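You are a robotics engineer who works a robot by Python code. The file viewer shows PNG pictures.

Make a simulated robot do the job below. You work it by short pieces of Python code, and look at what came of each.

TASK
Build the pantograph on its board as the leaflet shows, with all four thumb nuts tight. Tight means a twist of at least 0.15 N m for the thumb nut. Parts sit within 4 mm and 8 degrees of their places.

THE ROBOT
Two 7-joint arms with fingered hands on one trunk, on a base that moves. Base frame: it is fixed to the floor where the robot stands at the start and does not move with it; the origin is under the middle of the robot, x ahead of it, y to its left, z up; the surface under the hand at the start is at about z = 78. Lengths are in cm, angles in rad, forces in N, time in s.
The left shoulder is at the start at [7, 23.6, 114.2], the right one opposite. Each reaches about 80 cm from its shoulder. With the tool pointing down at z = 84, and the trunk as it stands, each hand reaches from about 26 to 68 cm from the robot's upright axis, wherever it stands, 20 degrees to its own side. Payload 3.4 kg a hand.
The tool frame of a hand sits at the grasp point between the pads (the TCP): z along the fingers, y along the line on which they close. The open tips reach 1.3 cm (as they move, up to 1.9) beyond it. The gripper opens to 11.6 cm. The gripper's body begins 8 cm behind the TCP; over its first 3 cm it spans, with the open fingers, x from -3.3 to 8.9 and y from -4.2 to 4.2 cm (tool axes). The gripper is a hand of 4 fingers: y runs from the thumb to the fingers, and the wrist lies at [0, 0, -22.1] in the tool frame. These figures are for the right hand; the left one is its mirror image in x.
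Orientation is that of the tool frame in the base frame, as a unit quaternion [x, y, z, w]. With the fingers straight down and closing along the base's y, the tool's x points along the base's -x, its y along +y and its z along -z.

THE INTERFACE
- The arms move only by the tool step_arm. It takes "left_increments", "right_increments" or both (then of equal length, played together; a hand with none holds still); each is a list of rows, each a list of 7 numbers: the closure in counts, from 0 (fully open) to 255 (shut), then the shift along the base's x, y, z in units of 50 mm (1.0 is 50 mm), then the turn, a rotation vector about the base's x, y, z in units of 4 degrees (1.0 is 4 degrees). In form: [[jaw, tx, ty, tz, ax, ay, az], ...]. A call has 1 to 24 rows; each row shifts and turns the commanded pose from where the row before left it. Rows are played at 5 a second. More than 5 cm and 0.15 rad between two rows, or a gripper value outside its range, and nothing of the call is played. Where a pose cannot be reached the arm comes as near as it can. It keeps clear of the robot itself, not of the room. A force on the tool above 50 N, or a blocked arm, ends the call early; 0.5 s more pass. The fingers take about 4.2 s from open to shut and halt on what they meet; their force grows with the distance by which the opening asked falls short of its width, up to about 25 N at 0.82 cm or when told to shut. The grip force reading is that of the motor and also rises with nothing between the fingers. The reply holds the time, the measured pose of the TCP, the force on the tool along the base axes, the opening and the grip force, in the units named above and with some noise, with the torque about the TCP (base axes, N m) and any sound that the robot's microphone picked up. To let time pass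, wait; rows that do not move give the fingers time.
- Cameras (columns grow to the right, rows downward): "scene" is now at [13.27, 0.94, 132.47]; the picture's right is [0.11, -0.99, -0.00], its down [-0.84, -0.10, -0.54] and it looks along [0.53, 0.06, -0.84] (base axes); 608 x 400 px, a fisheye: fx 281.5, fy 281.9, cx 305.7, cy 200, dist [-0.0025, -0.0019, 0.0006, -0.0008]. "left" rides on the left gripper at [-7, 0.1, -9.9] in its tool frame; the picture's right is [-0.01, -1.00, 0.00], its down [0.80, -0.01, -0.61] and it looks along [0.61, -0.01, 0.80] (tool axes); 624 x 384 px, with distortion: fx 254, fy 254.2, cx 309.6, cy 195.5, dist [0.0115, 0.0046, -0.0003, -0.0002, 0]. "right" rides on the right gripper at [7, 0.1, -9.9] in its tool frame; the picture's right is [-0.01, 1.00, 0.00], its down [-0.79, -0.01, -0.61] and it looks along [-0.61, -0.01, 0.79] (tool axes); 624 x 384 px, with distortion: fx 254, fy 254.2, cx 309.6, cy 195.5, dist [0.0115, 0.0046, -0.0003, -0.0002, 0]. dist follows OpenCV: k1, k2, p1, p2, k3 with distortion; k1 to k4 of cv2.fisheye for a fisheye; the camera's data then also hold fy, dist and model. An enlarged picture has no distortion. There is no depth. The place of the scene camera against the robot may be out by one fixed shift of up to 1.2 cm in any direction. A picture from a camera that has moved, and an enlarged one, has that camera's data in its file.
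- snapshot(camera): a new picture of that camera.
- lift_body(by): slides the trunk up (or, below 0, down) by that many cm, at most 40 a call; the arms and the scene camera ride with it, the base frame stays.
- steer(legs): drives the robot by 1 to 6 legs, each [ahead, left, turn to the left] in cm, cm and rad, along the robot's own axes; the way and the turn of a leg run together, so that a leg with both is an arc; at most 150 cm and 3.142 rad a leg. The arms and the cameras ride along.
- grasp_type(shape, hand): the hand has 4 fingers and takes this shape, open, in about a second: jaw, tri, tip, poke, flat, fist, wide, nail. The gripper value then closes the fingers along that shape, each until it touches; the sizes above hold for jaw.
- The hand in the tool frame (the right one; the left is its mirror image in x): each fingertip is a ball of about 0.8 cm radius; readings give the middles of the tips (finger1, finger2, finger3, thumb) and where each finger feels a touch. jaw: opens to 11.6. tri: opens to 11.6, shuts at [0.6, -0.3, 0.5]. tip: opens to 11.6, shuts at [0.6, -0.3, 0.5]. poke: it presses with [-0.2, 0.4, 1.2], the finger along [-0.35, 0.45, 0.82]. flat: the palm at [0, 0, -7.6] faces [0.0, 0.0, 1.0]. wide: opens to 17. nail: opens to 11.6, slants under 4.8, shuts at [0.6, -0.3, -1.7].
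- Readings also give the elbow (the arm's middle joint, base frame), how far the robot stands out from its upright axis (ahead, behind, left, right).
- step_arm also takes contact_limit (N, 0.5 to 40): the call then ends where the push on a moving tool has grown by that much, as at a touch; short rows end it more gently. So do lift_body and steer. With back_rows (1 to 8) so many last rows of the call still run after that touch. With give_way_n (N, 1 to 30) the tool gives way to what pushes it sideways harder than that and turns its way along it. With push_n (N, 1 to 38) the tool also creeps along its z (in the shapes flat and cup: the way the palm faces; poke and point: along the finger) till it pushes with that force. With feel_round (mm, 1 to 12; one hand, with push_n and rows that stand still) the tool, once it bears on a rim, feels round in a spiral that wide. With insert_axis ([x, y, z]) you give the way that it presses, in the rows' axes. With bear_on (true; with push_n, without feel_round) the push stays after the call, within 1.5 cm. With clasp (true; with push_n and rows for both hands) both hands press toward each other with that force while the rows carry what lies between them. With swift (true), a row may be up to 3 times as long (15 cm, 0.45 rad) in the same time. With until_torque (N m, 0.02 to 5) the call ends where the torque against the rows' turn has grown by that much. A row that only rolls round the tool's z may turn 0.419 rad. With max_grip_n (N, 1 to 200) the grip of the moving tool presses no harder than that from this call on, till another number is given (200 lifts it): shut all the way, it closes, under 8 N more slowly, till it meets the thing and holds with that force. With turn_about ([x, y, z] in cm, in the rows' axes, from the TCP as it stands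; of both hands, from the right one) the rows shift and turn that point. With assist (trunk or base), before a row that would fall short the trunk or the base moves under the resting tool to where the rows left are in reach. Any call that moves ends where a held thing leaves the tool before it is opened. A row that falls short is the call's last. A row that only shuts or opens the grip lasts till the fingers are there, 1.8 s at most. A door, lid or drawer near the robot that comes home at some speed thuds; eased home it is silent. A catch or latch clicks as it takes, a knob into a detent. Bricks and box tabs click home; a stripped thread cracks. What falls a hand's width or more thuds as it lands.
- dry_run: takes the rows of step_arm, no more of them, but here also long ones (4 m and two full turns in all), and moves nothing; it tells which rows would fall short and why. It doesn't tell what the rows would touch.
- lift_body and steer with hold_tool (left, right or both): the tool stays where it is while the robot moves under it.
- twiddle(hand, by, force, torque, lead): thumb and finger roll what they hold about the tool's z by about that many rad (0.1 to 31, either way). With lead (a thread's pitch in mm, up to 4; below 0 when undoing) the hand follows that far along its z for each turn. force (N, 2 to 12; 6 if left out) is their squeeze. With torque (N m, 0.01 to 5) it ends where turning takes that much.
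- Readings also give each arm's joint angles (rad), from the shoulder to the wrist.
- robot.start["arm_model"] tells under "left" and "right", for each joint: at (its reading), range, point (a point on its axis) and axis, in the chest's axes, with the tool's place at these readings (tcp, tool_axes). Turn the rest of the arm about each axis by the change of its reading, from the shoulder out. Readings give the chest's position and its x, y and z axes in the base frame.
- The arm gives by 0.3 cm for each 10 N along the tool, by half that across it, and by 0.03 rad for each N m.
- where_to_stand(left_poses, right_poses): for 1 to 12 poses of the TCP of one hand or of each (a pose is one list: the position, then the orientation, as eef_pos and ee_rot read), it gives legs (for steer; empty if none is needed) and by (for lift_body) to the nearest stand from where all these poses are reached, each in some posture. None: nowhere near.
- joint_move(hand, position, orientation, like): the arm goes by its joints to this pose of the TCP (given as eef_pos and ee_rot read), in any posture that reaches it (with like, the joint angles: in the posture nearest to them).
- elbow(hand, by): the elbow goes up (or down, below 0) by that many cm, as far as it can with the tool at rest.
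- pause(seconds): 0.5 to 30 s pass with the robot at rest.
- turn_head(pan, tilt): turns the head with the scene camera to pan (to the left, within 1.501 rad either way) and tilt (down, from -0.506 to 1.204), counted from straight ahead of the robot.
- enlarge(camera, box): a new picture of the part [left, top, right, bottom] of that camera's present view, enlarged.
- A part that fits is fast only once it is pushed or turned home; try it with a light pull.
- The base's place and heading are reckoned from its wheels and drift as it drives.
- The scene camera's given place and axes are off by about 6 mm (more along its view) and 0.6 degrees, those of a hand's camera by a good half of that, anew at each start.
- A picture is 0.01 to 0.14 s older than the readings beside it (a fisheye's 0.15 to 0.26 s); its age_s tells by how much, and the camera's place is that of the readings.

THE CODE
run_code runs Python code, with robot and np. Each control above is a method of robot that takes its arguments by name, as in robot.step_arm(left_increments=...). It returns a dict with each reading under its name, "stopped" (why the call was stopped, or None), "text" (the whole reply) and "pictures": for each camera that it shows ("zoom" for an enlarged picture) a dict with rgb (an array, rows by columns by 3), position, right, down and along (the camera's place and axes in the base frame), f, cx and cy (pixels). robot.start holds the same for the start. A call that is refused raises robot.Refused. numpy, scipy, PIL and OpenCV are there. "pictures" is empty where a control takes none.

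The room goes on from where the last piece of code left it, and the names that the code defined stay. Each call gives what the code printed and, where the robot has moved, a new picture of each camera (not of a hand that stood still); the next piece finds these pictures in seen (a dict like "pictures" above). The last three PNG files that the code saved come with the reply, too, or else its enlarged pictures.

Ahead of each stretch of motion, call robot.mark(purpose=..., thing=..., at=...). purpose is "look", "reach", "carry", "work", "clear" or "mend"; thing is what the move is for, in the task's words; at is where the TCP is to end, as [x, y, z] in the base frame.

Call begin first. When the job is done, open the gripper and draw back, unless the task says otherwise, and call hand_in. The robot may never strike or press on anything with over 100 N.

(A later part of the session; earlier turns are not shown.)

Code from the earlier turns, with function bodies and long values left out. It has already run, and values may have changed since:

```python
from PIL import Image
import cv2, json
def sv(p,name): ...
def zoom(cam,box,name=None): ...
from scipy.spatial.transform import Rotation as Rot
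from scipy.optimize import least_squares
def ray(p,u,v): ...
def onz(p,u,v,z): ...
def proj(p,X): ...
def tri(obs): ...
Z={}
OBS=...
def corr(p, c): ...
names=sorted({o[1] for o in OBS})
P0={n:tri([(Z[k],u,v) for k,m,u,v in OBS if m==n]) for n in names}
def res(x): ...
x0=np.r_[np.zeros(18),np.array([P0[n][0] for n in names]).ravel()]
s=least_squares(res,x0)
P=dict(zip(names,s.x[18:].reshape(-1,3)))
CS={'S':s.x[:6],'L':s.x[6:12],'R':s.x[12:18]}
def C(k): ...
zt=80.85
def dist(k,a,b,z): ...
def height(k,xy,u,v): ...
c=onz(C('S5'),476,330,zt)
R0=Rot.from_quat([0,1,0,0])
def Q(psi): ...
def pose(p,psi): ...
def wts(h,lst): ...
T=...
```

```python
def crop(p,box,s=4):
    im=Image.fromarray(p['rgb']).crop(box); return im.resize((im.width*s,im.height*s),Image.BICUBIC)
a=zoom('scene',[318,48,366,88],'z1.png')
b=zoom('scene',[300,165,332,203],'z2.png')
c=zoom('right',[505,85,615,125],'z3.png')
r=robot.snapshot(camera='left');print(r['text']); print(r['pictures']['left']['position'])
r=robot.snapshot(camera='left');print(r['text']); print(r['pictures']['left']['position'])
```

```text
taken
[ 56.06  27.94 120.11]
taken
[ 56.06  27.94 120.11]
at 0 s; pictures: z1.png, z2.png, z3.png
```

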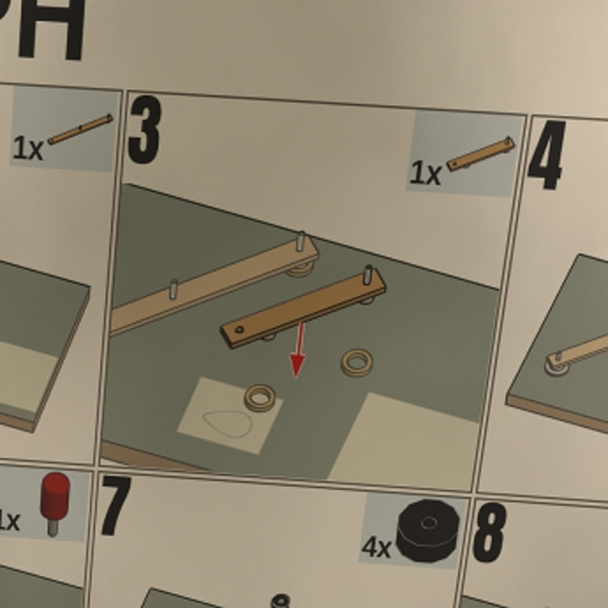

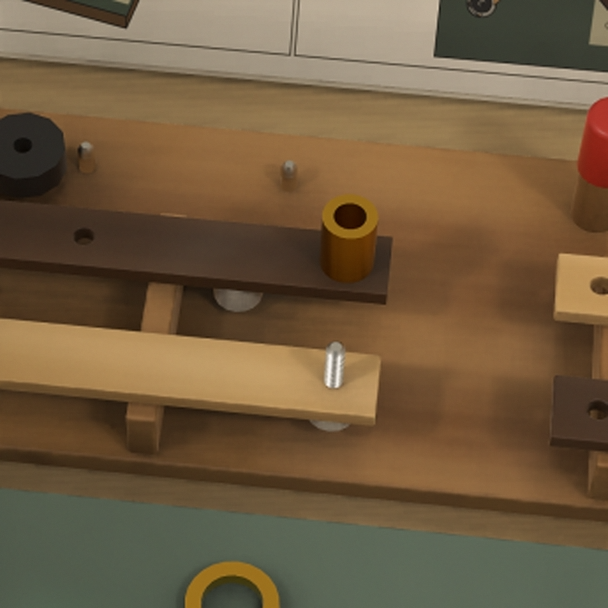

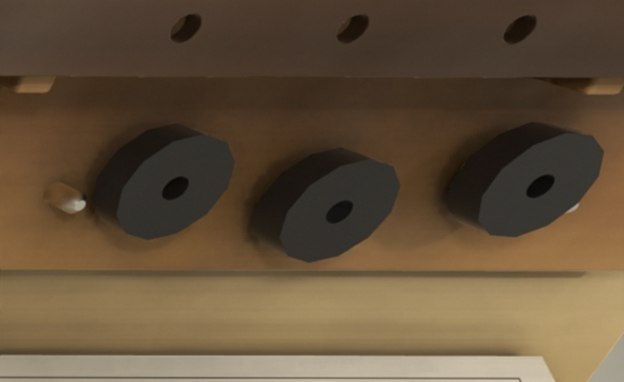

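```python
def dry(h,wps,start=None,psi0=0):
    p=np.array(robot.start[h+'_eef_pos'] if start is None else start,float);a=psi0;rows=[]
    for q,b in wps:
        q=np.array(q,float);rows.append([0,*((q-p)/5),0,0,(b-a)/4]);p=q;a=b
    r=robot.dry_run(**{h+'_increments':[list(map(float,x)) for x in rows]})
    return r['text']
print(dry('left',[([47.6,17,88],90),([47.6,17,81.2],90),([47.6,17,86],90),([29.5,14.7,86],135),([29.5,14.7,81.5],135),([29.5,14.7,88],135),([51.6,17.5,88],90),([51.6,17.5,81.2],90),([51.6,17.5,88],90),([36.8,-0.7,88],45),([36.8,-0.7,82],45),([55.3,19.7,88],90),([55.3,19.7,80],90),([55.3,10.9,80],90),([25.3,19,88],90),([25.3,19,82],90),([33,11,82],90),([41,3,82],90)]))
print(dry('right',[([51.3,-11.4,88],90),([51.3,-11.4,81.2],90),([29,-0.6,86],135),([29,-0.6,81.5],135),([47.2,-11.4,81.2],90),([29,7.2,86],45),([29,7.2,82],45),([55.7,-5.9,88],90),([55.7,-5.9,82.3],90),([25.1,3.3,88],90),([25.1,3.3,83],90),([55.8,-17.5,80],90),([32.9,-4.6,82],90),([55.5,-13.9,87],90),([55.5,-13.9,94],90),([25,-12.3,93],90),([25,-12.3,87],90)]))
```

```text
left hand would fall short: row 15, 16 (row 15: joint 4 at its end (1 is at the shoulder); short by 4.5 cm and 0.0 rad; another posture of the arm reaches the last pose; with assist the robot looks for a place from which the rows are in reach)
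left fingertips at the last pose, as now bent (base frame): [[34.3, 4.9, 81.7], [34.3, 1.1, 81.7], [47.5, 1.1, 81.7], [47.5, 4.9, 81.7]]
right hand would fall short: row 16, 17 (row 16: joint 4 at its end (1 is at the shoulder); short by 2.9 cm and 0.0 rad; the last pose is in reach with the trunk moved by 5.0 cm; with assist the robot looks for a place from which the rows are in reach)
right fingertips at the last pose, as now bent (base frame): [[18.3, -14.3, 86.4], [18.3, -10.5, 86.4], [31.5, -10.5, 86.4], [31.5, -14.3, 86.4]]
at 0 s; pictures: scene
```

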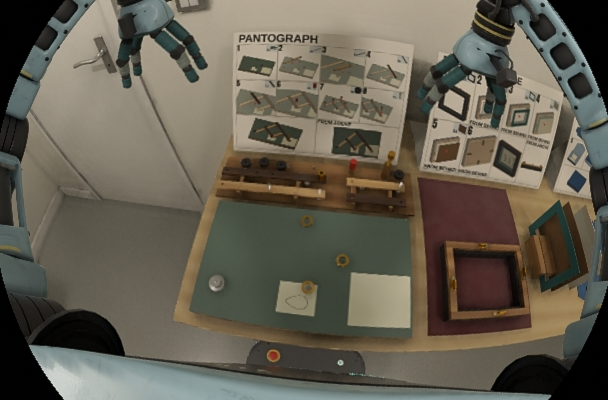

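```python
zr=80.47
print('rail1',onz(C('L2'),251,64,zr),onz(C('L2'),289,64,zr),onz(C('L2'),241,152,zr),onz(C('L2'),276,152,zr))
print('rail2',onz(C('S5'),237,320,zr),onz(C('S5'),271,320,zr),onz(C('S5'),231,365,zr),onz(C('S5'),265,365,zr))
print('rail3',onz(C('R1'),497,153,zr),onz(C('R1'),526,153,zr),onz(C('S6'),86,345,zr),onz(C('S6'),118,345,zr))
print('rail4',onz(C('R1'),187,150,zr),onz(C('R1'),218,150,zr),onz(C('S6'),368,372,zr),onz(C('S6'),398,372,zr))
for n,(a,b) in dict(p3=((174,181),(226,316)),p4=((378,199),(76,315))).items():
    print(n,tri([(C('S5'),*a),(C('R3'),*b)]))
print('p1',tri([(C('S4'),278,191),(C('R3'),530,317)]))
sc=corr(robot.start['pictures']['scene'],CS['S']); rc=corr(robot.start['pictures']['right'],CS['R'])
print('leaflet bottom right',onz(rc,330,134,78.2))
for n,(u,v) in dict(tl=(233,33),tr=(414,44)).items():
    o,d=ray(sc,u,v); y={'tl':24.6,'tr':-17.7}[n]; print(n,o+d*(y-o[1])/d[1])
```

```text
rail1 [50.528 19.761 80.47 ] [50.535 18.9   80.47 ] [48.719 19.715 80.47 ] [48.725 18.897 80.47 ]
rail2 [50.286  6.581 80.47 ] [50.389  5.643 80.47 ] [48.757  6.553 80.47 ] [48.858  5.627 80.47 ]
rail3 [48.44  -6.824 80.47 ] [48.445 -6.044 80.47 ] [50.061 -5.759 80.47 ] [50.166 -6.723 80.47 ]
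rail4 [ 48.318 -15.162  80.47 ] [ 48.323 -14.33   80.47 ] [ 49.99  -14.199  80.47 ] [ 50.088 -15.095  80.47 ]
p3 (array([55.902,  9.205, 79.398]), [np.float64(0.011821297484136493), np.float64(0.011821297484145841)])
p4 (array([55.807,  3.14 , 79.47 ]), [np.float64(1.3643728449888506e-07), np.float64(1.3643729714253977e-07)])
p1 (array([55.958, 21.249, 79.543]), [np.float64(0.030119100838743525), np.float64(0.030119100838734293)])
leaflet bottom right [ 60.142 -17.647  78.2  ]
tl [ 75.191  24.6   104.45 ]
tr [ 75.142 -17.7   104.683]
at 0 s; pictures: none, as the robot has not moved
```

```python
cmd={h:dict(p=np.array(robot.start[h+'_eef_pos'],float),R=Rot.from_quat(robot.start[h+'_ee_rot']),j=0.) for h in('left','right')}
last={'r':robot.start}
def cnt(w): return float(np.clip(255*(1-w/11.6),0,255))
def yawtilt(R):
    M=(R*R0.inv()).as_matrix(); z=R.as_matrix()[:,2]
    return np.degrees(np.arctan2(M[1,0],M[0,0])),np.degrees(z[:2])
def show(h,r=None):
    r=r or last['r']; y,t=yawtilt(Rot.from_quat(r[h+'_ee_rot']))
    print('t',r.get('clock'),'stop',r['stopped'],'| pos',r[h+'_eef_pos'],'cmd',cmd[h]['p'],'yaw %.2f'%y,'tilt',t,'| F',r[h+'_wrist_force'],'T',r[h+'_torque'],'| w',r[h+'_grip_width'],'gf',r[h+'_grasp_force'])
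    print('   tips',r[h+'_fingertips'],{k:v for k,v in r.items() if k not in robot.start and k!='pictures'})
def mkrows(h,wps,R=None,j=None,n=None,v=2.0,jramp=False,rspan=(0,1),ease=True,smooth=2):
    c=cmd[h]; pts=[c['p']]+[np.array(w,float) for w in wps]
    for _ in range(smooth if len(pts)>2 else 0):
        q=[pts[0]]
        for i in range(1,len(pts)-1):
            a,b,d=pts[i-1],pts[i],pts[i+1]
            q+=[b+(a-b)*0.3,b+(d-b)*0.3]
        pts=q+[pts[-1]]
    pts=np.array(pts); L=np.r_[0,np.cumsum(np.linalg.norm(np.diff(pts,axis=0),axis=1)+1e-9)]
    if R is None: R=c['R']
    if np.isscalar(R): R=Q(R)
    rv=(R*c['R'].inv()).as_rotvec()
    if n is None: n=int(min(24,max(1,np.ceil(L[-1]/v*1.3),np.ceil(np.linalg.norm(rv)/0.14*1.3/(rspan[1]-rspan[0])))))
    t=(np.arange(n)+.5)/n
    w=np.minimum(1,np.minimum(t,1-t)/0.2+0.15) if ease else np.ones(n)
    s=np.r_[0,np.cumsum(w)]/w.sum()
    X=np.array([np.interp(s*L[-1],L,pts[:,i]) for i in range(3)]).T
    sr=np.clip((s-rspan[0])/(rspan[1]-rspan[0]),0,1)
    j=c['j'] if j is None else j
    rows=[[float(c['j']+(j-c['j'])*(i+1)/n if jramp else j),*map(float,(X[i+1]-X[i])/5),*map(float,np.degrees(rv*(sr[i+1]-sr[i]))/4)] for i in range(n)]
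    return rows,dict(p=X[-1].copy(),R=R,j=j)
def go(h,wps,R=None,j=None,n=None,v=2.0,jramp=False,rspan=(0,1),ease=True,smooth=2,quiet=False,**kw):
    if np.isscalar(wps[0]): wps=[wps]
    rows,new=mkrows(h,wps,R,j,n,v,jramp,rspan,ease,smooth)
    r=robot.step_arm(**{h+'_increments':rows},**kw); last['r']=r
    cmd[h]=new
    if r['stopped'] or 'push_n' in kw: cmd[h]['p']=np.array(r[h+'_eef_pos'],float)
    if not quiet: show(h,r)
    return r
def rel(h,d,dpsi=0,**kw):
    return go(h,cmd[h]['p']+np.array(d,float),R=Rot.from_euler('z',dpsi,degrees=True)*cmd[h]['R'],**kw)
robot.mark(purpose='reach',thing='long light bar',at=[47.6,19.3,81.2])
r=go('left',[[47.6,19.3,93],[47.6,19.3,85.0]],R=89.5,j=cnt(2.8),n=18)
print(r['text']); print(r['pictures'].keys())
```

```text
t 4.8 stop None | pos [47.51, 19.36, 85.12] cmd [47.6 19.3 85. ] yaw 89.68 tilt [-0.243  0.082] | F [0.5, -0.5, -0.6] T [-0.03, -0.01, 0.02] | w 2.67 gf 0.0
   tips [[-1.91, 2.25, 0.48], [1.93, 2.22, 0.51], [1.9, -2.21, 0.53], [-1.87, -2.21, 0.51]] {"left joints allow a turn about the tool's z of": [3.84, -2.094]}
clock: 4.8
left_eef_pos: [47.51, 19.36, 85.12]
left_ee_rot: [-0.705, 0.709, 0.002, -0.001]
left_wrist_force: [0.5, -0.5, -0.6]
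left_torque: [-0.03, -0.01, 0.02]
left_grip_width: 2.67
left_grasp_force: 0.0
left_shape: jaw
left_fingertips: [[-1.91, 2.25, 0.48], [1.93, 2.22, 0.51], [1.9, -2.21, 0.53], [-1.87, -2.21, 0.51]]
left_joint angles: [1.489, 0.833, -1.674, 1.77, -1.66, 1.422, 0.941]
left_elbow: [27.1, 41.9, 112.29]
right_eef_pos: [50.23, -20.85, 106.46]
right_ee_rot: [0.0, 1.0, 0.001, 0.0]
right_wrist_force: [0.5, 0.9, -0.4]
right_torque: [0.02, 0.0, 0.01]
right_grip_width: 11.57
right_grasp_force: 0.0
right_shape: jaw
right_fingertips: [[1.92, 6.61, 0.46], [-1.9, 6.6, 0.44], [-1.87, -6.55, 0.47], [1.94, -6.61, 0.54]]
right_joint angles: [1.578, 0.709, -1.129, 1.55, -1.574, 2.014, 2.412]
right_elbow: [29.66, -39.62, 115.59]
left joints allow a turn about the tool's z of: [3.84, -2.094]
trunk travel left (down, up): [-64.9, 29.1]
robot x, y, heading: [-0.04, -0.39, 0.0]
stands out: [55.2, 26.3, 48.6, 47.0]
chest position: [0.35, 0.01, 114.17]
chest axes: [[1.0, 0.0, -0.0031], [0.0, 1.0, 0.0], [0.0031, 0.0, 1.0]]
head pan, tilt: [0.115, 1.002]
dict_keys([])
at 5 s; pictures: scene, left
```

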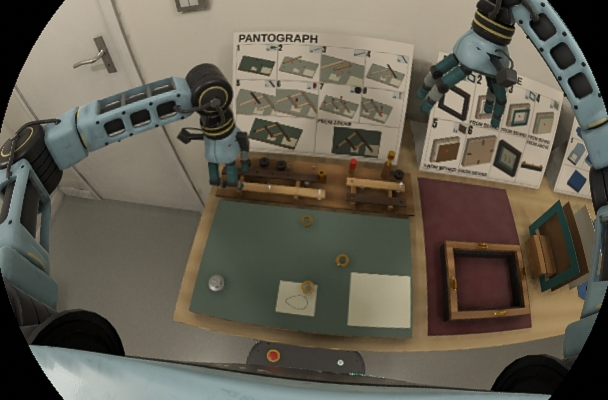

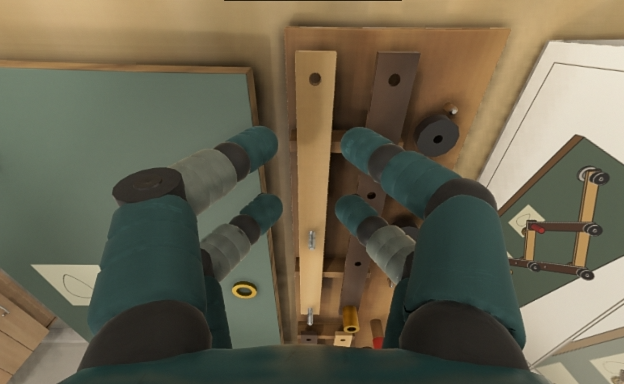

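```python
RD={}
def zz(k,box,name=None):
    cam={'L':'left','R':'right','S':'scene'}[k[0]]
    Z[k]=zoom(cam,box,name); RD[k]=last['r']; return Z[k]
Z['La']=seen['left']
zz('La1',[270,35,470,160],'z1.png'); zz('La2',[220,115,400,230],'z2.png'); zz('La3',[215,220,415,345],'z3.png')
print({k:(v if k!='rgb' else v.shape) for k,v in Z['La'].items()})
print({k:(v if k!='rgb' else v.shape) for k,v in Z['La1'].items()})
for k in ['La1','La2','La3']:
    print(k,{n:proj(C(k),P[n]).round(0).tolist() for n in P if 0<proj(C(k),P[n])[0]<624 and 0<proj(C(k),P[n])[1]<382})
print(seen['scene']['position'],seen['scene']['along'])
```

```text
{'position': array([47.54, 26.37, 95.01]), 'right': array([ 1.   ,  0.001, -0.004]), 'down': array([ 0.003, -0.796,  0.606]), 'along': array([-0.002, -0.606, -0.796]), 'f': 254.0, 'cx': 309.6, 'cy': 195.5, 'fy': 254.2, 'dist': array([ 0.011,  0.005, -0.   , -0.   ,  0.   ]), 'model': 'radial', 'age_s': 0.083, 'rgb': (384, 624, 3)}
{'position': array([47.54, 26.37, 95.01]), 'right': array([ 1.   ,  0.001, -0.004]), 'down': array([ 0.003, -0.796,  0.606]), 'along': array([-0.002, -0.606, -0.796]), 'f': 781.8, 'cx': 127.3, 'cy': 490.4, 'age_s': 0.083, 'rgb': (382, 624, 3)}
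La1 {'A0': [148.0, 120.0], 'C0': [391.0, 123.0], 'N1': [525.0, 305.0]}
La2 {'C1': [521.0, 257.0]}
La3 {'A1t': [307.0, 79.0], 'A2t': [301.0, 312.0], 'B0': [402.0, 361.0], 'C2': [466.0, 31.0], 'C3': [448.0, 127.0], 'Cs': [428.0, 326.0], 'D0': [297.0, 361.0], 'N3': [593.0, 44.0], 'r1': [100.0, 211.0]}
[ 13.27   0.92 132.42] [ 0.532  0.062 -0.845]
at 5 s; pictures: z1.png, z2.png, z3.png
```

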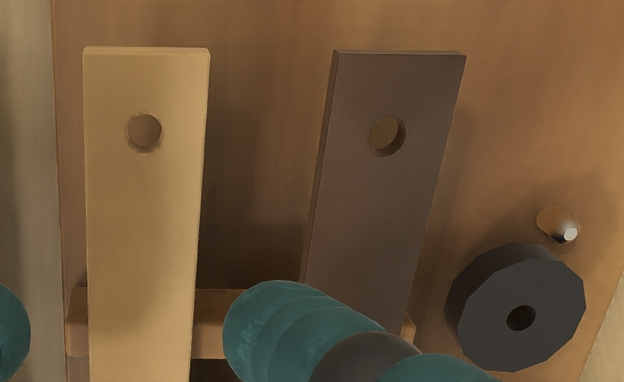

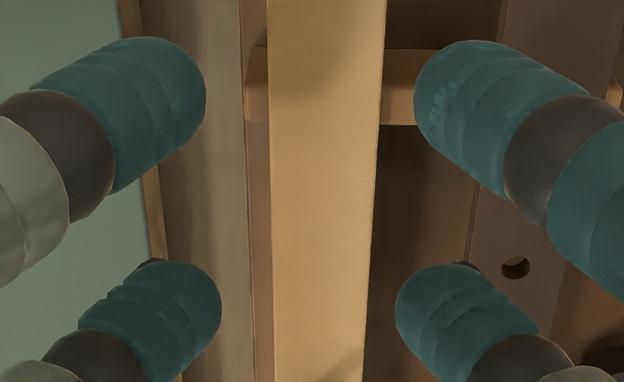

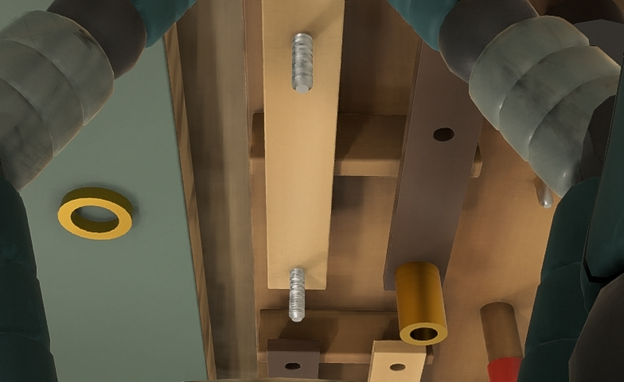

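```python
def camM(p): 
    M=np.array([p['right'],p['down'],p['along']],float).T; U,_,V=np.linalg.svd(M); return U@V
NOM={'L':[],'R':[]}
def addnom(k,p,r):
    h={'L':'left','R':'right'}[k]; R=Rot.from_quat(r[h+'_ee_rot'])
    NOM[k].append((R.inv().apply(np.array(p['position'])-r[h+'_eef_pos']),R.inv()*Rot.from_matrix(camM(p))))
addnom('L',robot.start['pictures']['left'],robot.start);addnom('R',robot.start['pictures']['right'],robot.start);addnom('L',Z['La'],last['r'])
NP={'L':np.array([-7,0.1,-9.9]),'R':np.array([7,0.1,-9.9])}
NR={k:NOM[k][0][1] for k in 'LR'}
def tool(k):
    p=Z[k]; R=Rot.from_matrix(camM(p))*NR[k[0]].inv(); return np.array(p['position'])-R.apply(NP[k[0]]),R
print(tool('La')[0],yawtilt(tool('La')[1]))
OBS+=[('La1','A0',144,133),('La1','C0',386,136),('La1','N1',521,318),('La2','C1',516,267),('La3','A1t',302,87),('La3','A2t',297,319),('La3','C3',444,134),('La3','Cs',423,333),('La3','r1',95,218),('La3','D0',292,366),('La3','B0',398,367)]
# fingertip silhouettes: (picture, tip index, pixel on the outline)
TIP=[('La2',0,206,93),('La2',0,150,37),('La2',0,190,54),('La2',1,221,306),('La2',1,177,262),('La2',3,414,95),('La2',3,472,40),('La2',3,430,58),('La2',2,396,308),('La2',2,441,264)]
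def tippos(k,i):
    t=np.array(RD[k][{'L':'left','R':'right'}[k[0]]+'_fingertips'][i]); p,R=tool(k); return p+R.apply(t)
EQZ=[('C0','C3'),('D0','D1'),('BL','TL'),('A1t','A2t'),('N1','N4'),('N3','N4'),('A2t','B1t'),('A0','C0'),('D0','C0')]
def station(k): return k[0] if k[1].isdigit() or k[0]=='S' else k[:2]
def bundle(verbose=True):
    global P,CS
    names=sorted({o[1] for o in OBS}); st=sorted({station(o[0]) for o in OBS if o[0][0]!='S'})
    X0=[P[n] if n in P else tri([(C(k),u,v) for k,m,u,v in OBS if m==n])[0] for n in names]
    TP=[tippos(k,i) for k,i,u,v in TIP]
    def res(x):
        cs={'S':x[:6],'L':x[6:12],'R':x[12:18]}; rad=x[18]
        E=dict(zip(st,x[19:19+6*len(st)].reshape(-1,6)))
        PP=dict(zip(names,x[19+6*len(st):].reshape(-1,3))); r=[]
        cc={k:corr(Z[k],cs[k[0]]+E.get(station(k),0)) for k in {o[0] for o in OBS}}
        for k,n,u,v in OBS: r+=list((proj(cc[k],PP[n])-[u,v])/0.7)
        for (k,i,u,v),X in zip(TIP,TP):
            o,d=ray(corr(Z[k],cs[k[0]]),u,v); r.append((np.linalg.norm(np.cross(X-o,d))-rad)/0.04)
        r+=list(cs['S'][:3]/0.8)+list(cs['S'][3:]/0.008)
        for h in 'LR': r+=list(cs[h][:3]/0.25)+list(cs[h][3:]/0.005)
        for e in E.values(): r+=list(e[:3]/0.04)+list(e[3:]/0.001)
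        for a,b in EQZ: r.append((PP[a][2]-PP[b][2])/0.03)
        r.append((rad-0.8)/0.05)
        return np.array(r)
    s=least_squares(res,np.r_[CS['S'],CS['L'],CS['R'],0.8,np.zeros(6*len(st)),np.ravel(X0)])
    CS={'S':s.x[:6],'L':s.x[6:12],'R':s.x[12:18]}
    P.update(dict(zip(names,s.x[19+6*len(st):].reshape(-1,3))))
    print('cost',s.cost,'rad',s.x[18]);print(s.x[:18].reshape(3,6)); print(dict(zip(st,s.x[19:19+6*len(st)].reshape(-1,6))))
    if verbose:
        for n in names: print(n,P[n],end='; ')
    print('\nworst',[(OBS[i//2][:2],round(s.fun[i],1)) for i in np.argsort(-abs(s.fun[:2*len(OBS)]))[:5]],'tips',s.fun[2*len(OBS):2*len(OBS)+len(TIP)].round(1))
bundle()
p,R=tool('La2')
for uv in [(567,160),(50,153)]:
    o,d=ray(C('La2'),*uv); o=R.inv().apply(o-p); d=R.inv().apply(d); print(o+d*(-1.9-o[0])/d[0])
```

```text
[47.534 19.398 85.09 ] (np.float64(89.44968215940726), array([-0.226,  0.165]))
cost 19.74408211440687 rad 0.820098837985154
[[ 0.453  0.219  1.139  0.002  0.003  0.006]
 [ 0.113 -0.006  0.058  0.    -0.007 -0.001]
 [ 0.032  0.254 -0.14  -0.001  0.005 -0.001]]
{'L': array([-0.02 , -0.002, -0.   , -0.   , -0.001,  0.001]), 'La': array([-0.006,  0.014,  0.014,  0.   ,  0.001, -0.001]), 'R': array([ 0.001,  0.006, -0.004, -0.   ,  0.   , -0.   ])}
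A0 [47.774 23.207 81.105]; A1t [47.663 12.202 82.697]; A2t [47.548  1.194 82.702]; B0 [51.467 -5.839 81.112]; B1t [ 51.365 -16.822  82.684]; BL [19.08  23.458 80.031]; C0 [51.768 23.165 81.121]; C1 [51.708 15.842 81.137]; C2 [51.667 12.185 81.105]; C3 [51.631  8.509 81.136]; Cs [51.551  1.164 83.115]; D0 [47.371 -5.832 81.131]; D1 [ 47.25  -16.823  81.146]; N1 [55.41  19.562 80.246]; N2 [55.989 15.121 80.225]; N3 [55.386 10.868 80.243]; N4 [ 55.859 -17.436  80.243]; Pt [25.489 18.956 82.703]; TL [44.034 23.232 80.041]; pen [ 55.595 -13.848  87.221]; r1 [40.929  3.202 80.467]; red [55.777 -5.86  83.069]; 
worst [(('S4', 'A0'), np.float64(-1.0)), (('S4', 'A1t'), np.float64(1.0)), (('L2', 'A1t'), np.float64(-1.0)), (('La3', 'Cs'), np.float64(0.9)), (('S6', 'B1t'), np.float64(-0.9))] tips [ 0.4 -1.1  0.6 -0.6  0.5  0.4 -0.5  0.7 -0.  -0.1]
[-1.9   -3.045 -1.077]
[-1.9    3.114 -1.028]
at 5 s; pictures: none, as the robot has not moved
```

```python
def here(h,sync=True):
    k=h[0].upper()+'_now'; Z[k]=robot.snapshot(camera=h)['pictures'][h]; RD[k]=last['r']
    p,R=tool(k)
    if sync: cmd[h]['p']=p; cmd[h]['R']=R
    y,t=yawtilt(R); print('here',h,p,'yaw %.2f'%y,'tilt',t)
    return p,R
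here('left')
go('left',[47.70,19.25,81.45],R=89.41,j=cnt(2.4),n=8,contact_limit=6)
here('left',False)
```

```text
here left [47.534 19.398 85.09 ] yaw 89.45 tilt [-0.226  0.165]
t 7.0 stop None | pos [47.69, 19.1, 81.6] cmd [47.7  19.25 81.45] yaw 89.76 tilt [ 0.323 -0.325] | F [0.5, 0.8, -0.5] T [-0.01, 0.02, -0.01] | w 2.45 gf 0.1
   tips [[-1.87, 1.95, 0.42], [1.94, 2.0, 0.48], [1.94, -2.01, 0.43], [-1.88, -1.99, 0.55]] {"left joints allow a turn about the tool's z of": [3.84, -2.094]}
here left [47.571 19.238 81.607] yaw 89.58 tilt [ 0.245 -0.298]
at 7 s; pictures: scene, left
```

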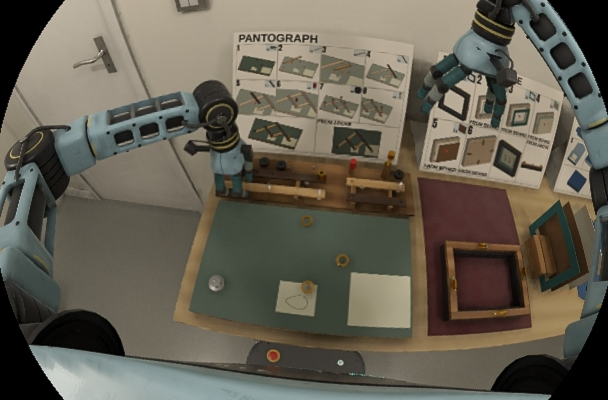

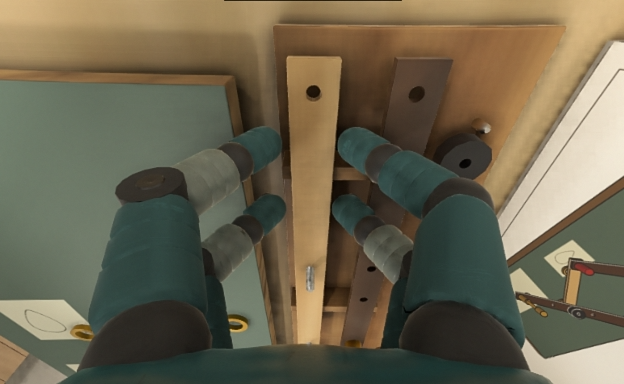

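```python
def pred(*ks):
    for k in ks:
        W,H=Z[k]['rgb'].shape[1::-1]
        print(k,{n:proj(C(k),P[n]).round(0).tolist() for n in P if 0<proj(C(k),P[n])[0]<W and 0<proj(C(k),P[n])[1]<H})
zz('Lb1',[275,50,495,185],'z1.png'); zz('Lb2',[215,235,405,350],'z2.png'); zz('Sb',[205,160,265,210],'z3.png')
pred('Lb1','Lb2','Sb')
```

```text
Lb1 {'A0': [114.0, 131.0], 'C0': [401.0, 134.0], 'N1': [538.0, 326.0]}
Lb2 {'A1t': [315.0, 185.0], 'C2': [515.0, 114.0], 'C3': [489.0, 215.0], 'r1': [67.0, 296.0]}
Sb {'A0': [205.0, 298.0], 'A1t': [596.0, 302.0], 'C0': [245.0, 183.0], 'C1': [500.0, 207.0], 'N1': [405.0, 115.0], 'N2': [558.0, 113.0], 'TL': [177.0, 434.0]}
at 7 s; pictures: z1.png, z2.png, z3.png
```

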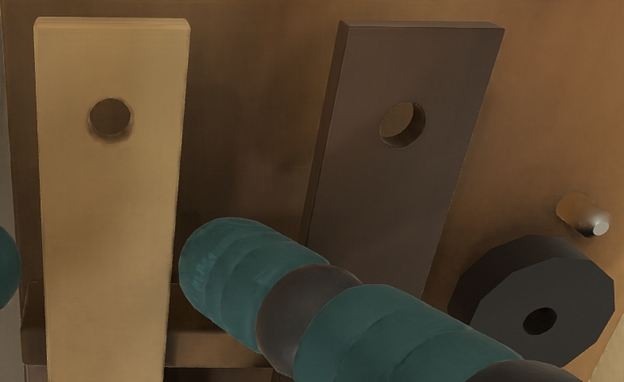

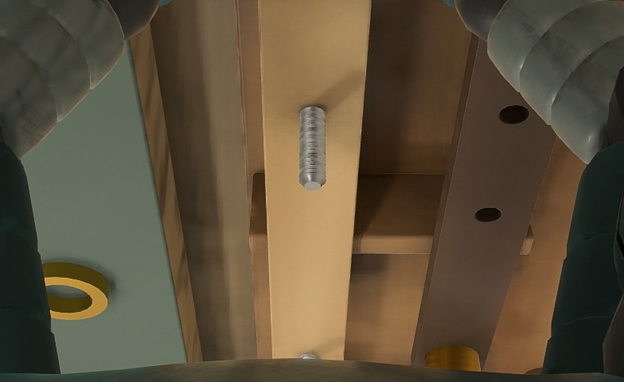

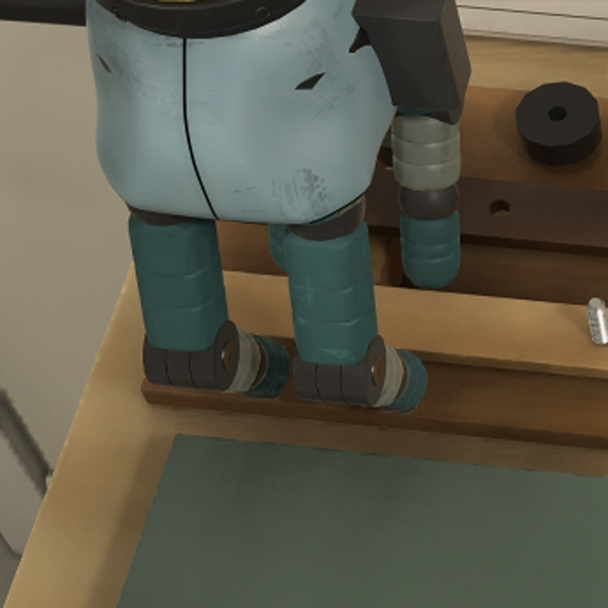

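```python
OBS+=[('Lb1','A0',111,121),('Lb1','C0',402,125),('Lb1','N1',540,321),('Lb2','A1t',313,186),('Lb2','C2',514,114),('Lb2','C3',488,214),('Lb1','p1',601,228),('La1','p1',571,235),('S4','p1',278,191),
 ('Lb1','Cc',505,29),('La1','Cc',466,55),('L1','Cc',51,186),('S4','Cc',131,240)]
bundle()
c=onz(C('Lb1'),348,25,P['C0'][2]); print(c,height('Lb1',c,339,20))
print('hole',dist('Lb1',(88,121),(134,121),P['C0'][2]),'stud',dist('Lb2',(300,175),(326,175),P['A1t'][2]-0.15),'tip',dist('Lb2',(305,186),(321,186),P['A1t'][2]))
print(tool('Lb1')[0])
```

```text
cost 31.304984329397428 rad 0.8228113455662721
[[ 0.357  0.253  1.229  0.002  0.004  0.007]
 [ 0.115 -0.013  0.117  0.    -0.007 -0.002]
 [ 0.133  0.224 -0.105 -0.     0.005 -0.   ]]
{'L': array([-0.03 , -0.   , -0.   , -0.   , -0.002,  0.001]), 'La': array([-0.024, -0.019, -0.051,  0.   ,  0.001, -0.001]), 'Lb': array([0.019, 0.043, 0.074, 0.   , 0.   , 0.   ]), 'R': array([ 0.003,  0.006, -0.003, -0.   ,  0.   , -0.   ])}
A0 [47.754 23.25  81.114]; A1t [47.641 12.258 82.718]; A2t [47.524  1.273 82.711]; B0 [51.435 -5.75  81.117]; B1t [ 51.327 -16.717  82.69 ]; BL [19.115 23.501 80.057]; C0 [51.735 23.205 81.128]; C1 [51.678 15.894 81.148]; C2 [51.634 12.238 81.132]; C3 [51.599  8.573 81.142]; Cc [52.728 24.389 81.138]; Cs [51.52   1.241 83.119]; D0 [47.346 -5.742 81.138]; D1 [ 47.22  -16.716  81.151]; N1 [55.374 19.608 80.256]; N2 [55.952 15.167 80.248]; N3 [55.351 10.926 80.259]; N4 [ 55.812 -17.331  80.256]; Pt [25.507 19.007 82.722]; TL [44.02  23.269 80.066]; p1 [56.01  21.162 79.857]; pen [ 55.555 -13.751  87.215]; r1 [40.917  3.279 80.482]; red [55.736 -5.775 83.075]; 
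worst [(('La3', 'A1t'), np.float64(1.8)), (('La1', 'p1'), np.float64(-1.4)), (('S5', 'C3'), np.float64(1.2)), (('L1', 'C2'), np.float64(1.1)), (('Lb2', 'A1t'), np.float64(-1.1))] tips [ 0.5 -1.4  0.5 -0.5  0.6  0.6 -0.8  0.7  0.1  0. ]
[50.723 24.502 81.128] [50.717 24.492 80.719]
hole 0.6287058219376189 stud 0.48032924325055143 tip 0.29471248607218864
[47.571 19.238 81.607]
at 7 s; pictures: none, as the robot has not moved
```

```python
j=cmd['left']['j']
r=robot.step_arm(left_increments=[[j,0.05/5,0,-0.19/5,0,0,0],[j,0,0,0,0,0,0],[255,0.05/5,0,0,0,0,0],[255,0,0,0,0,0,0],[255,0,0,0,0,0,0]],max_grip_n=12); last['r']=r; cmd['left']['j']=255
show('left'); here('left')
zz('Lc1',[215,50,415,240],'z1.png');
```

```text
t 8.5 stop None | pos [47.82, 19.02, 81.33] cmd [47.7  19.25 81.45] yaw 89.76 tilt [ 0.323 -0.325] | F [0.4, 0.8, -0.8] T [0.0, 0.02, 0.05] | w 1.69 gf 11.7
   tips [[-1.85, 1.63, 0.5], [1.92, 1.6, 0.4], [1.85, -1.56, 0.32], [-1.84, -1.45, 0.38]] {'left_mean force': [0.4, -0.08, -0.09], 'left_touch': [[-1.88, 1.09, 0.38], [1.9, 1.07, 0.42], [1.87, -1.0, 0.38], [-1.94, -0.95, 0.33]], 'right_mean force': [-0.03, -0.13, 0.33], "left joints allow a turn about the tool's z of": [3.84, -2.094]}
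here left [47.777 19.255 81.512] yaw 89.56 tilt [ 0.236 -0.255]
at 9 s; pictures: scene, left, z1.png
```

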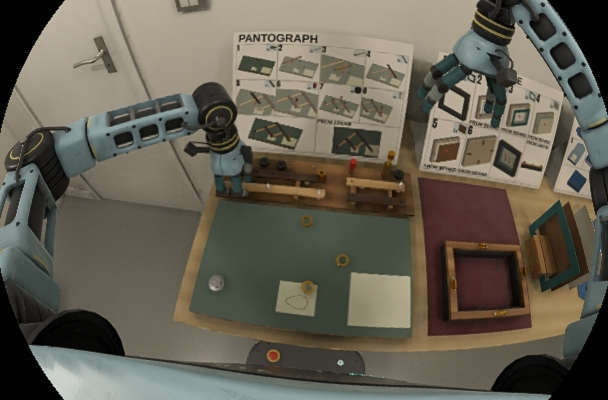

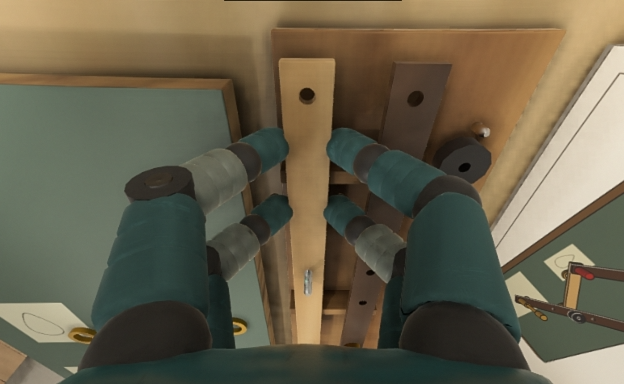

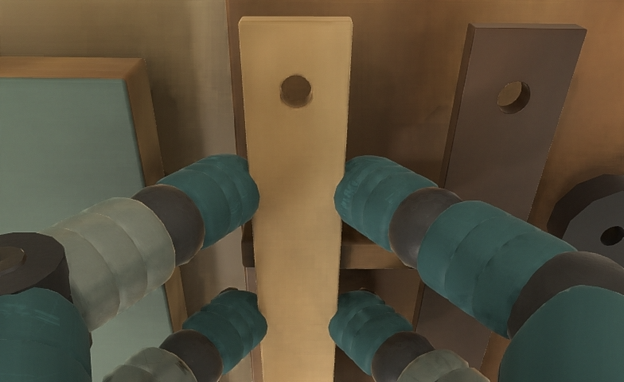

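```python
def dr(h,wps,**kw):
    rows,_=mkrows(h,wps,**kw); return robot.dry_run(**{h+'_increments':rows})['text']
wp=[[47.7,19.25,85.3],[40,18,85.3],[28.29,16.16,84.0]]
print(dr('left',wp,R=134.41,rspan=(0.2,1),n=18))
wp2=[[47.7,19.25,85.3],[40,18,85.3],[27.8,16.16,84.5]]
print(dr('left',wp2,R=134.41,rspan=(0.2,1),n=18))
```

```text
every row is in reach
left fingertips at the last pose, as now bent (base frame): [[25.7, 16.3, 83.4], [28.4, 13.6, 83.4], [30.6, 15.7, 83.4], [27.9, 18.4, 83.4]]
every row is in reach
left fingertips at the last pose, as now bent (base frame): [[25.3, 16.3, 83.9], [27.9, 13.6, 83.9], [30.1, 15.7, 83.9], [27.5, 18.5, 83.9]]
at 9 s; pictures: scene
```

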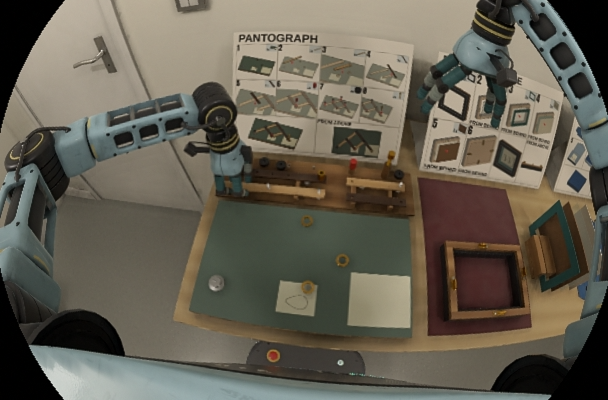

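```python
robot.mark(purpose='carry',thing='long light bar',at=[28.3,16.2,81.8])
go('left',wp,R=134.41,rspan=(0.2,1),n=18)
here('left',False)
zz('Ld1',[240,45,380,135],'z1.png'); zz('Ld2',[215,235,405,350],'z2.png'); zz('Sd',[270,190,340,250],'z3.png')
pred('Ld1','Ld2','Sd')
```

```text
t 12.7 stop None | pos [28.26, 15.93, 83.65] cmd [28.29 16.16 84.  ] yaw 134.10 tilt [-0.106  0.045] | F [0.8, -0.7, -0.6] T [-0.04, 0.01, 0.02] | w 1.69 gf 11.8
   tips [[-1.85, 1.63, 0.5], [1.92, 1.6, 0.4], [1.85, -1.56, 0.32], [-1.84, -1.45, 0.38]] {'left_touch': [[-1.91, 1.13, 0.36], [1.85, 0.93, 0.39], [1.9, -0.97, 0.37], [-1.9, -0.87, 0.36]], "left joints allow a turn about the tool's z of": [5.236, -0.698]}
here left [28.118 16.168 83.77 ] yaw 134.07 tilt [-0.073  0.047]
Ld1 {'Pt': [324.0, 211.0]}
Ld2 {'r1': [314.0, 265.0]}
Sd {'A1t': [10.0, 13.0], 'A2t': [425.0, 53.0], 'r1': [321.0, 309.0]}
at 13 s; pictures: scene, left, z1.png, z2.png, z3.png
```

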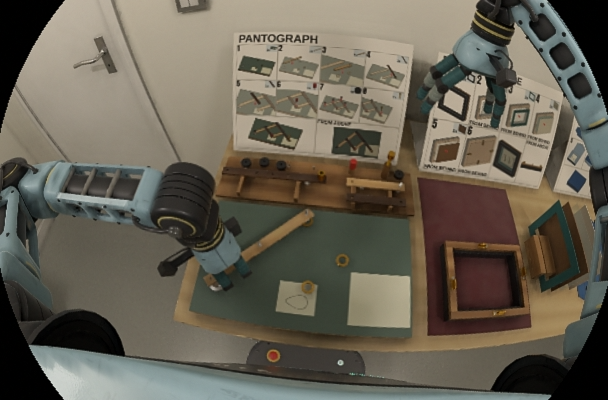

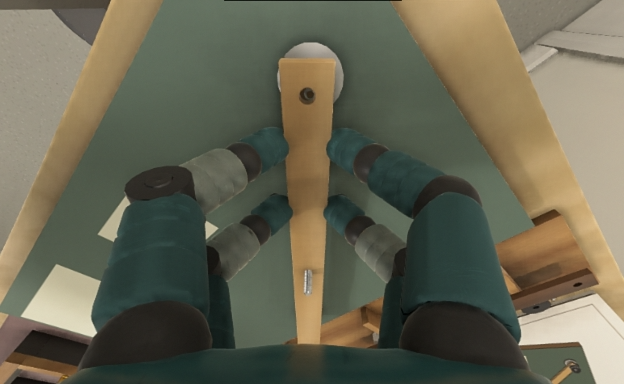

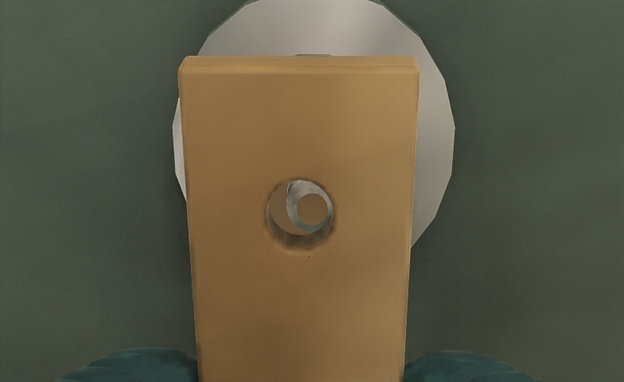

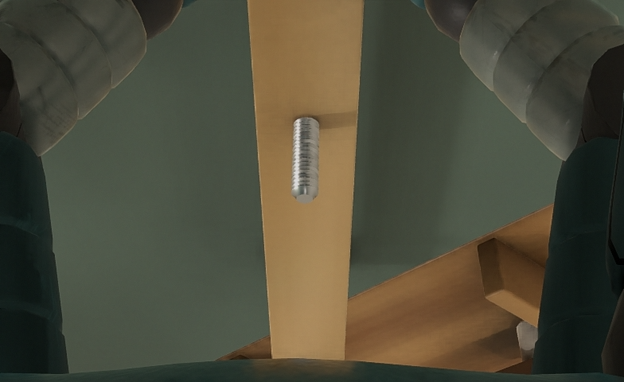

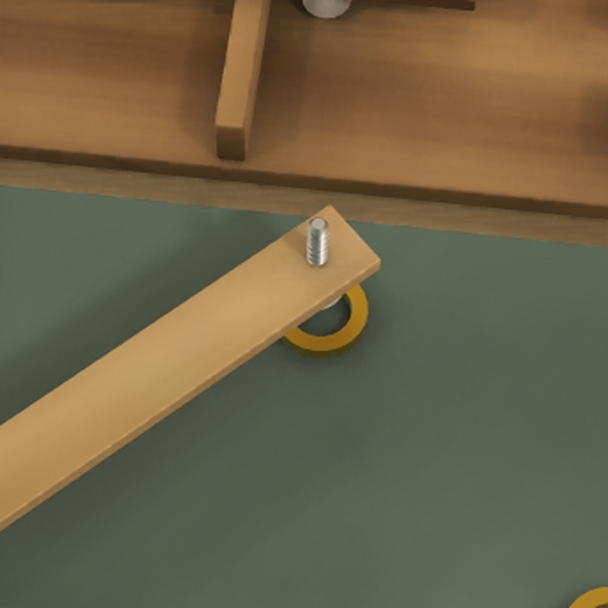

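```python
def bydist(k,a,b,L,z0=82):
    # height at which two pixels on a level line are L apart
    o=C(k)['position']; return o[2]-(o[2]-z0)*L/dist(k,a,b,z0)
print('width on tray',dist('Lb1',(38,121),(184,121),81.114+0.03))
zb=bydist('Ld1',(188,215),(412,215),2.0); print(zb)
zb=tool('Ld1')[0][2]-0.25
h0=onz(C('Ld1'),301,215,zb); pt=onz(C('Ld1'),312.5,209,P['Pt'][2]); print(h0,pt,pt-h0)
for dz in(-0.3,0,0.3):
    a1=onz(C('Ld2'),305,198,zb+1.6+dz); a2=onz(C('Sd'),319,223,zb+1.6+dz*2); print(a1,np.linalg.norm((a1-h0)[:2]),a2,np.linalg.norm((a2-h0-P['Pt']+pt)[:2]),a2-P['r1'])
print(bydist('Sd',(330,205),(381,263),2.0))
```

```text
width on tray 1.992273375053275
83.56326501632688
[25.225 18.997 83.52 ] [25.417 18.944 82.722] [ 0.191 -0.053 -0.798]
[33.243 10.818 84.82 ] 11.452910470316763 [41.064  3.369 84.52 ] 22.230673570329024 [0.147 0.09  4.038]
[32.903 11.172 85.12 ] 10.962029318292233 [40.713  3.334 85.12 ] 22.00876539533162 [-0.204  0.055  4.638]
[32.563 11.526 85.42 ] 10.471150747143367 [40.362  3.299 85.72 ] 21.790301727338765 [-0.555  0.019  5.238]
84.4919981001228
at 13 s; pictures: none, as the robot has not moved
```

```python
here('left')
rel('left',[0.195,-0.054,-0.25],n=2)
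here('left',False)
zz('Le1',[255,62,359,126],'z1.png'); zz('Se',[270,190,340,250],'z3.png')
pred('Le1','Se')
```

```text
here left [28.118 16.168 83.77 ] yaw 134.07 tilt [-0.073  0.047]
t 13.4 stop None | pos [28.25, 16.04, 83.59] cmd [28.313 16.114 83.52 ] yaw 134.10 tilt [-0.106  0.045] | F [0.3, -0.1, -0.5] T [0.01, 0.0, 0.0] | w 1.69 gf 11.9
   tips [[-1.85, 1.63, 0.5], [1.92, 1.6, 0.4], [1.9, -1.48, 0.46], [-1.84, -1.45, 0.38]] {'left_touch': [[-1.87, 1.09, 0.49], [1.96, 1.03, 0.35], [1.91, -0.95, 0.5], [-1.82, -0.93, 0.46]], "left joints allow a turn about the tool's z of": [5.236, -0.698]}
here left [28.212 16.052 83.5  ] yaw 134.09 tilt [-0.23   0.118]
Le1 {'Pt': [349.0, 184.0]}
Se {'A1t': [10.0, 12.0], 'A2t': [425.0, 53.0], 'r1': [321.0, 309.0]}
at 13 s; pictures: scene, z1.png, z3.png
```

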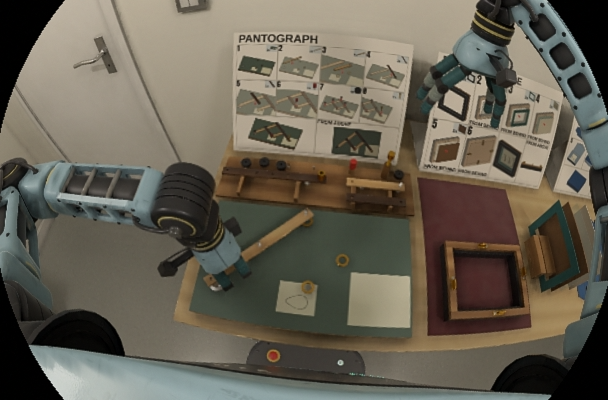

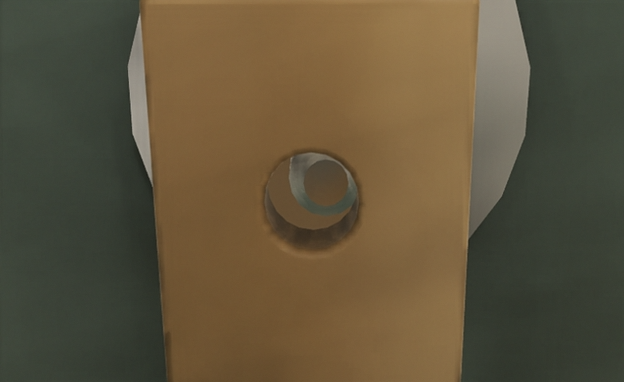

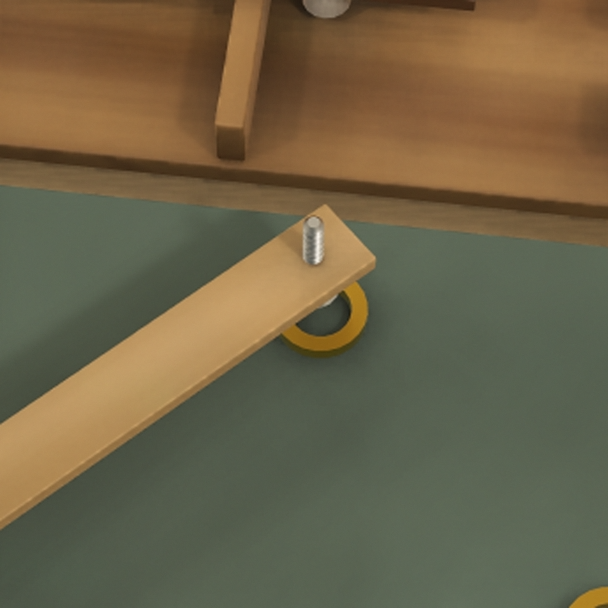

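```python
zb=tool('Le1')[0][2]-0.25
h0=onz(C('Le1'),313,202,zb); pt=onz(C('Le1'),325,182,P['Pt'][2]); print(h0,pt,pt-h0)
for dz in(-0.3,0,0.3):
    a2=onz(C('Se'),314.5,221,zb+1.6+dz); print(a2,np.linalg.norm((a2-h0-P['Pt']+pt)[:2]),P['r1']-a2)
print(last['r']['left_joint angles'],RD['Ld1']['left_joint angles'])
```

```text
[25.316 18.868 83.25 ] [25.382 18.904 82.722] [ 0.066  0.036 -0.528]
[41.089  3.48  84.55 ] 22.01858608763653 [-0.173 -0.201 -4.068]
[40.914  3.462 84.85 ] 21.907084251998786 [ 0.003 -0.183 -4.368]
[40.738  3.444 85.15 ] 21.796443357069517 [ 0.178 -0.164 -4.668]
[1.353, 1.031, -1.728, 2.492, -1.915, 1.457, 2.26] [1.356, 1.038, -1.726, 2.501, -1.913, 1.459, 2.262]
at 13 s; pictures: none, as the robot has not moved
```

```python
zz('Le2',[215,235,405,350],'z2.png')
def shift(a,b,box,m=30):
    A=cv2.cvtColor(Z[a]['rgb'],cv2.COLOR_RGB2GRAY).astype(np.float32);B=cv2.cvtColor(Z[b]['rgb'],cv2.COLOR_RGB2GRAY).astype(np.float32)
    x0,y0,x1,y1=box; B=cv2.copyMakeBorder(B,m,m,m,m,cv2.BORDER_REPLICATE)
    r=cv2.matchTemplate(B[y0:y1+2*m,x0:x1+2*m],A[y0:y1,x0:x1],cv2.TM_CCOEFF_NORMED); _,s,_,l=cv2.minMaxLoc(r); return l[0]-m,l[1]-m,round(s,2)
print(shift('Ld2','Le2',(280,105,335,215)),shift('Ld2','Le2',(460,215,540,320)))
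```

```text
(3, 0, 0.95) (0, 3, 0.98)
at 13 s; pictures: z2.png
```

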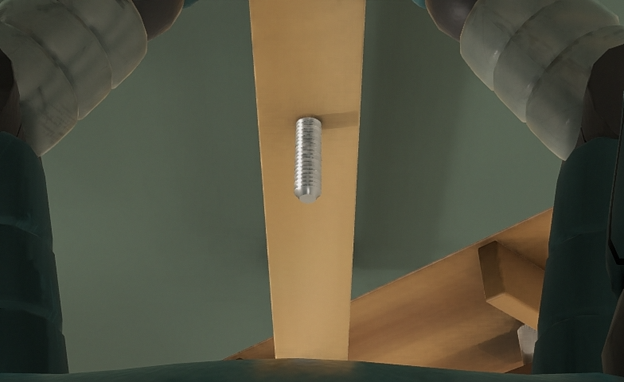

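```python
def about(h,pt,d,dpsi):
    # TCP shift that moves point pt by d while turning dpsi
    v=cmd[h]['p']-np.array(pt); return np.array(d,float)+Rot.from_euler('z',dpsi,degrees=True).apply(v)-v
def steps(h,lst,**kw):
    rows=[]
    for e in lst:
        d=np.array(e[0],float); a=e[1] if len(e)>1 else 0
        if len(e)>2: cmd[h]['j']=e[2]
        a=np.array([0,0,a],float) if np.isscalar(a) else np.array(a,float)
        rows.append([float(cmd[h]['j']),*map(float,d/5),*map(float,a/4)])
        cmd[h]['p']=cmd[h]['p']+d; cmd[h]['R']=Rot.from_rotvec(np.radians(a))*cmd[h]['R']
    r=robot.step_arm(**{h+'_increments':rows},**kw); last['r']=r; show(h,r); return r
here('left')
d=about('left',h0,[0.066,0.036,-0.05],-0.7)
steps('left',[(d,-0.7),([0,0,-0.1],),([0,0,-0.15],),([0,0,-0.2],),([0,0,-0.3],),([0,0,-0.3],)],contact_limit=4)
here('left',False)
zz('Lf1',[255,62,359,126],'z1.png'); zz('Sf',[285,198,330,243],'z3.png');zz('Lf2',[215,235,405,350],'z2.png')
pred('Lf1','Sf')
```

```text
here left [28.212 16.052 83.5  ] yaw 134.09 tilt [-0.23   0.118]
t 15.0 stop None | pos [28.27, 16.01, 82.36] cmd [28.244 16.053 82.4  ] yaw 133.69 tilt [-0.211  0.09 ] | F [-0.5, -0.1, -0.6] T [0.02, 0.01, -0.05] | w 1.69 gf 11.7
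   tips [[-1.85, 1.63, 0.5], [1.92, 1.6, 0.4], [1.9, -1.48, 0.46], [-1.84, -1.45, 0.38]] {'left_touch': [[-1.92, 1.15, 0.37], [1.87, 0.97, 0.45], [1.92, -0.96, 0.58], [-1.9, -0.86, 0.41]], "left joints allow a turn about the tool's z of": [5.411, -0.698]}
here left [28.379 16.138 82.451] yaw 133.64 tilt [-0.254  0.2  ]
Lf1 {'Pt': [315.0, 223.0]}
Sf {'A2t': [405.0, 50.0], 'r1': [301.0, 306.0]}
at 15 s; pictures: scene, left, z1.png, z3.png, z2.png
```

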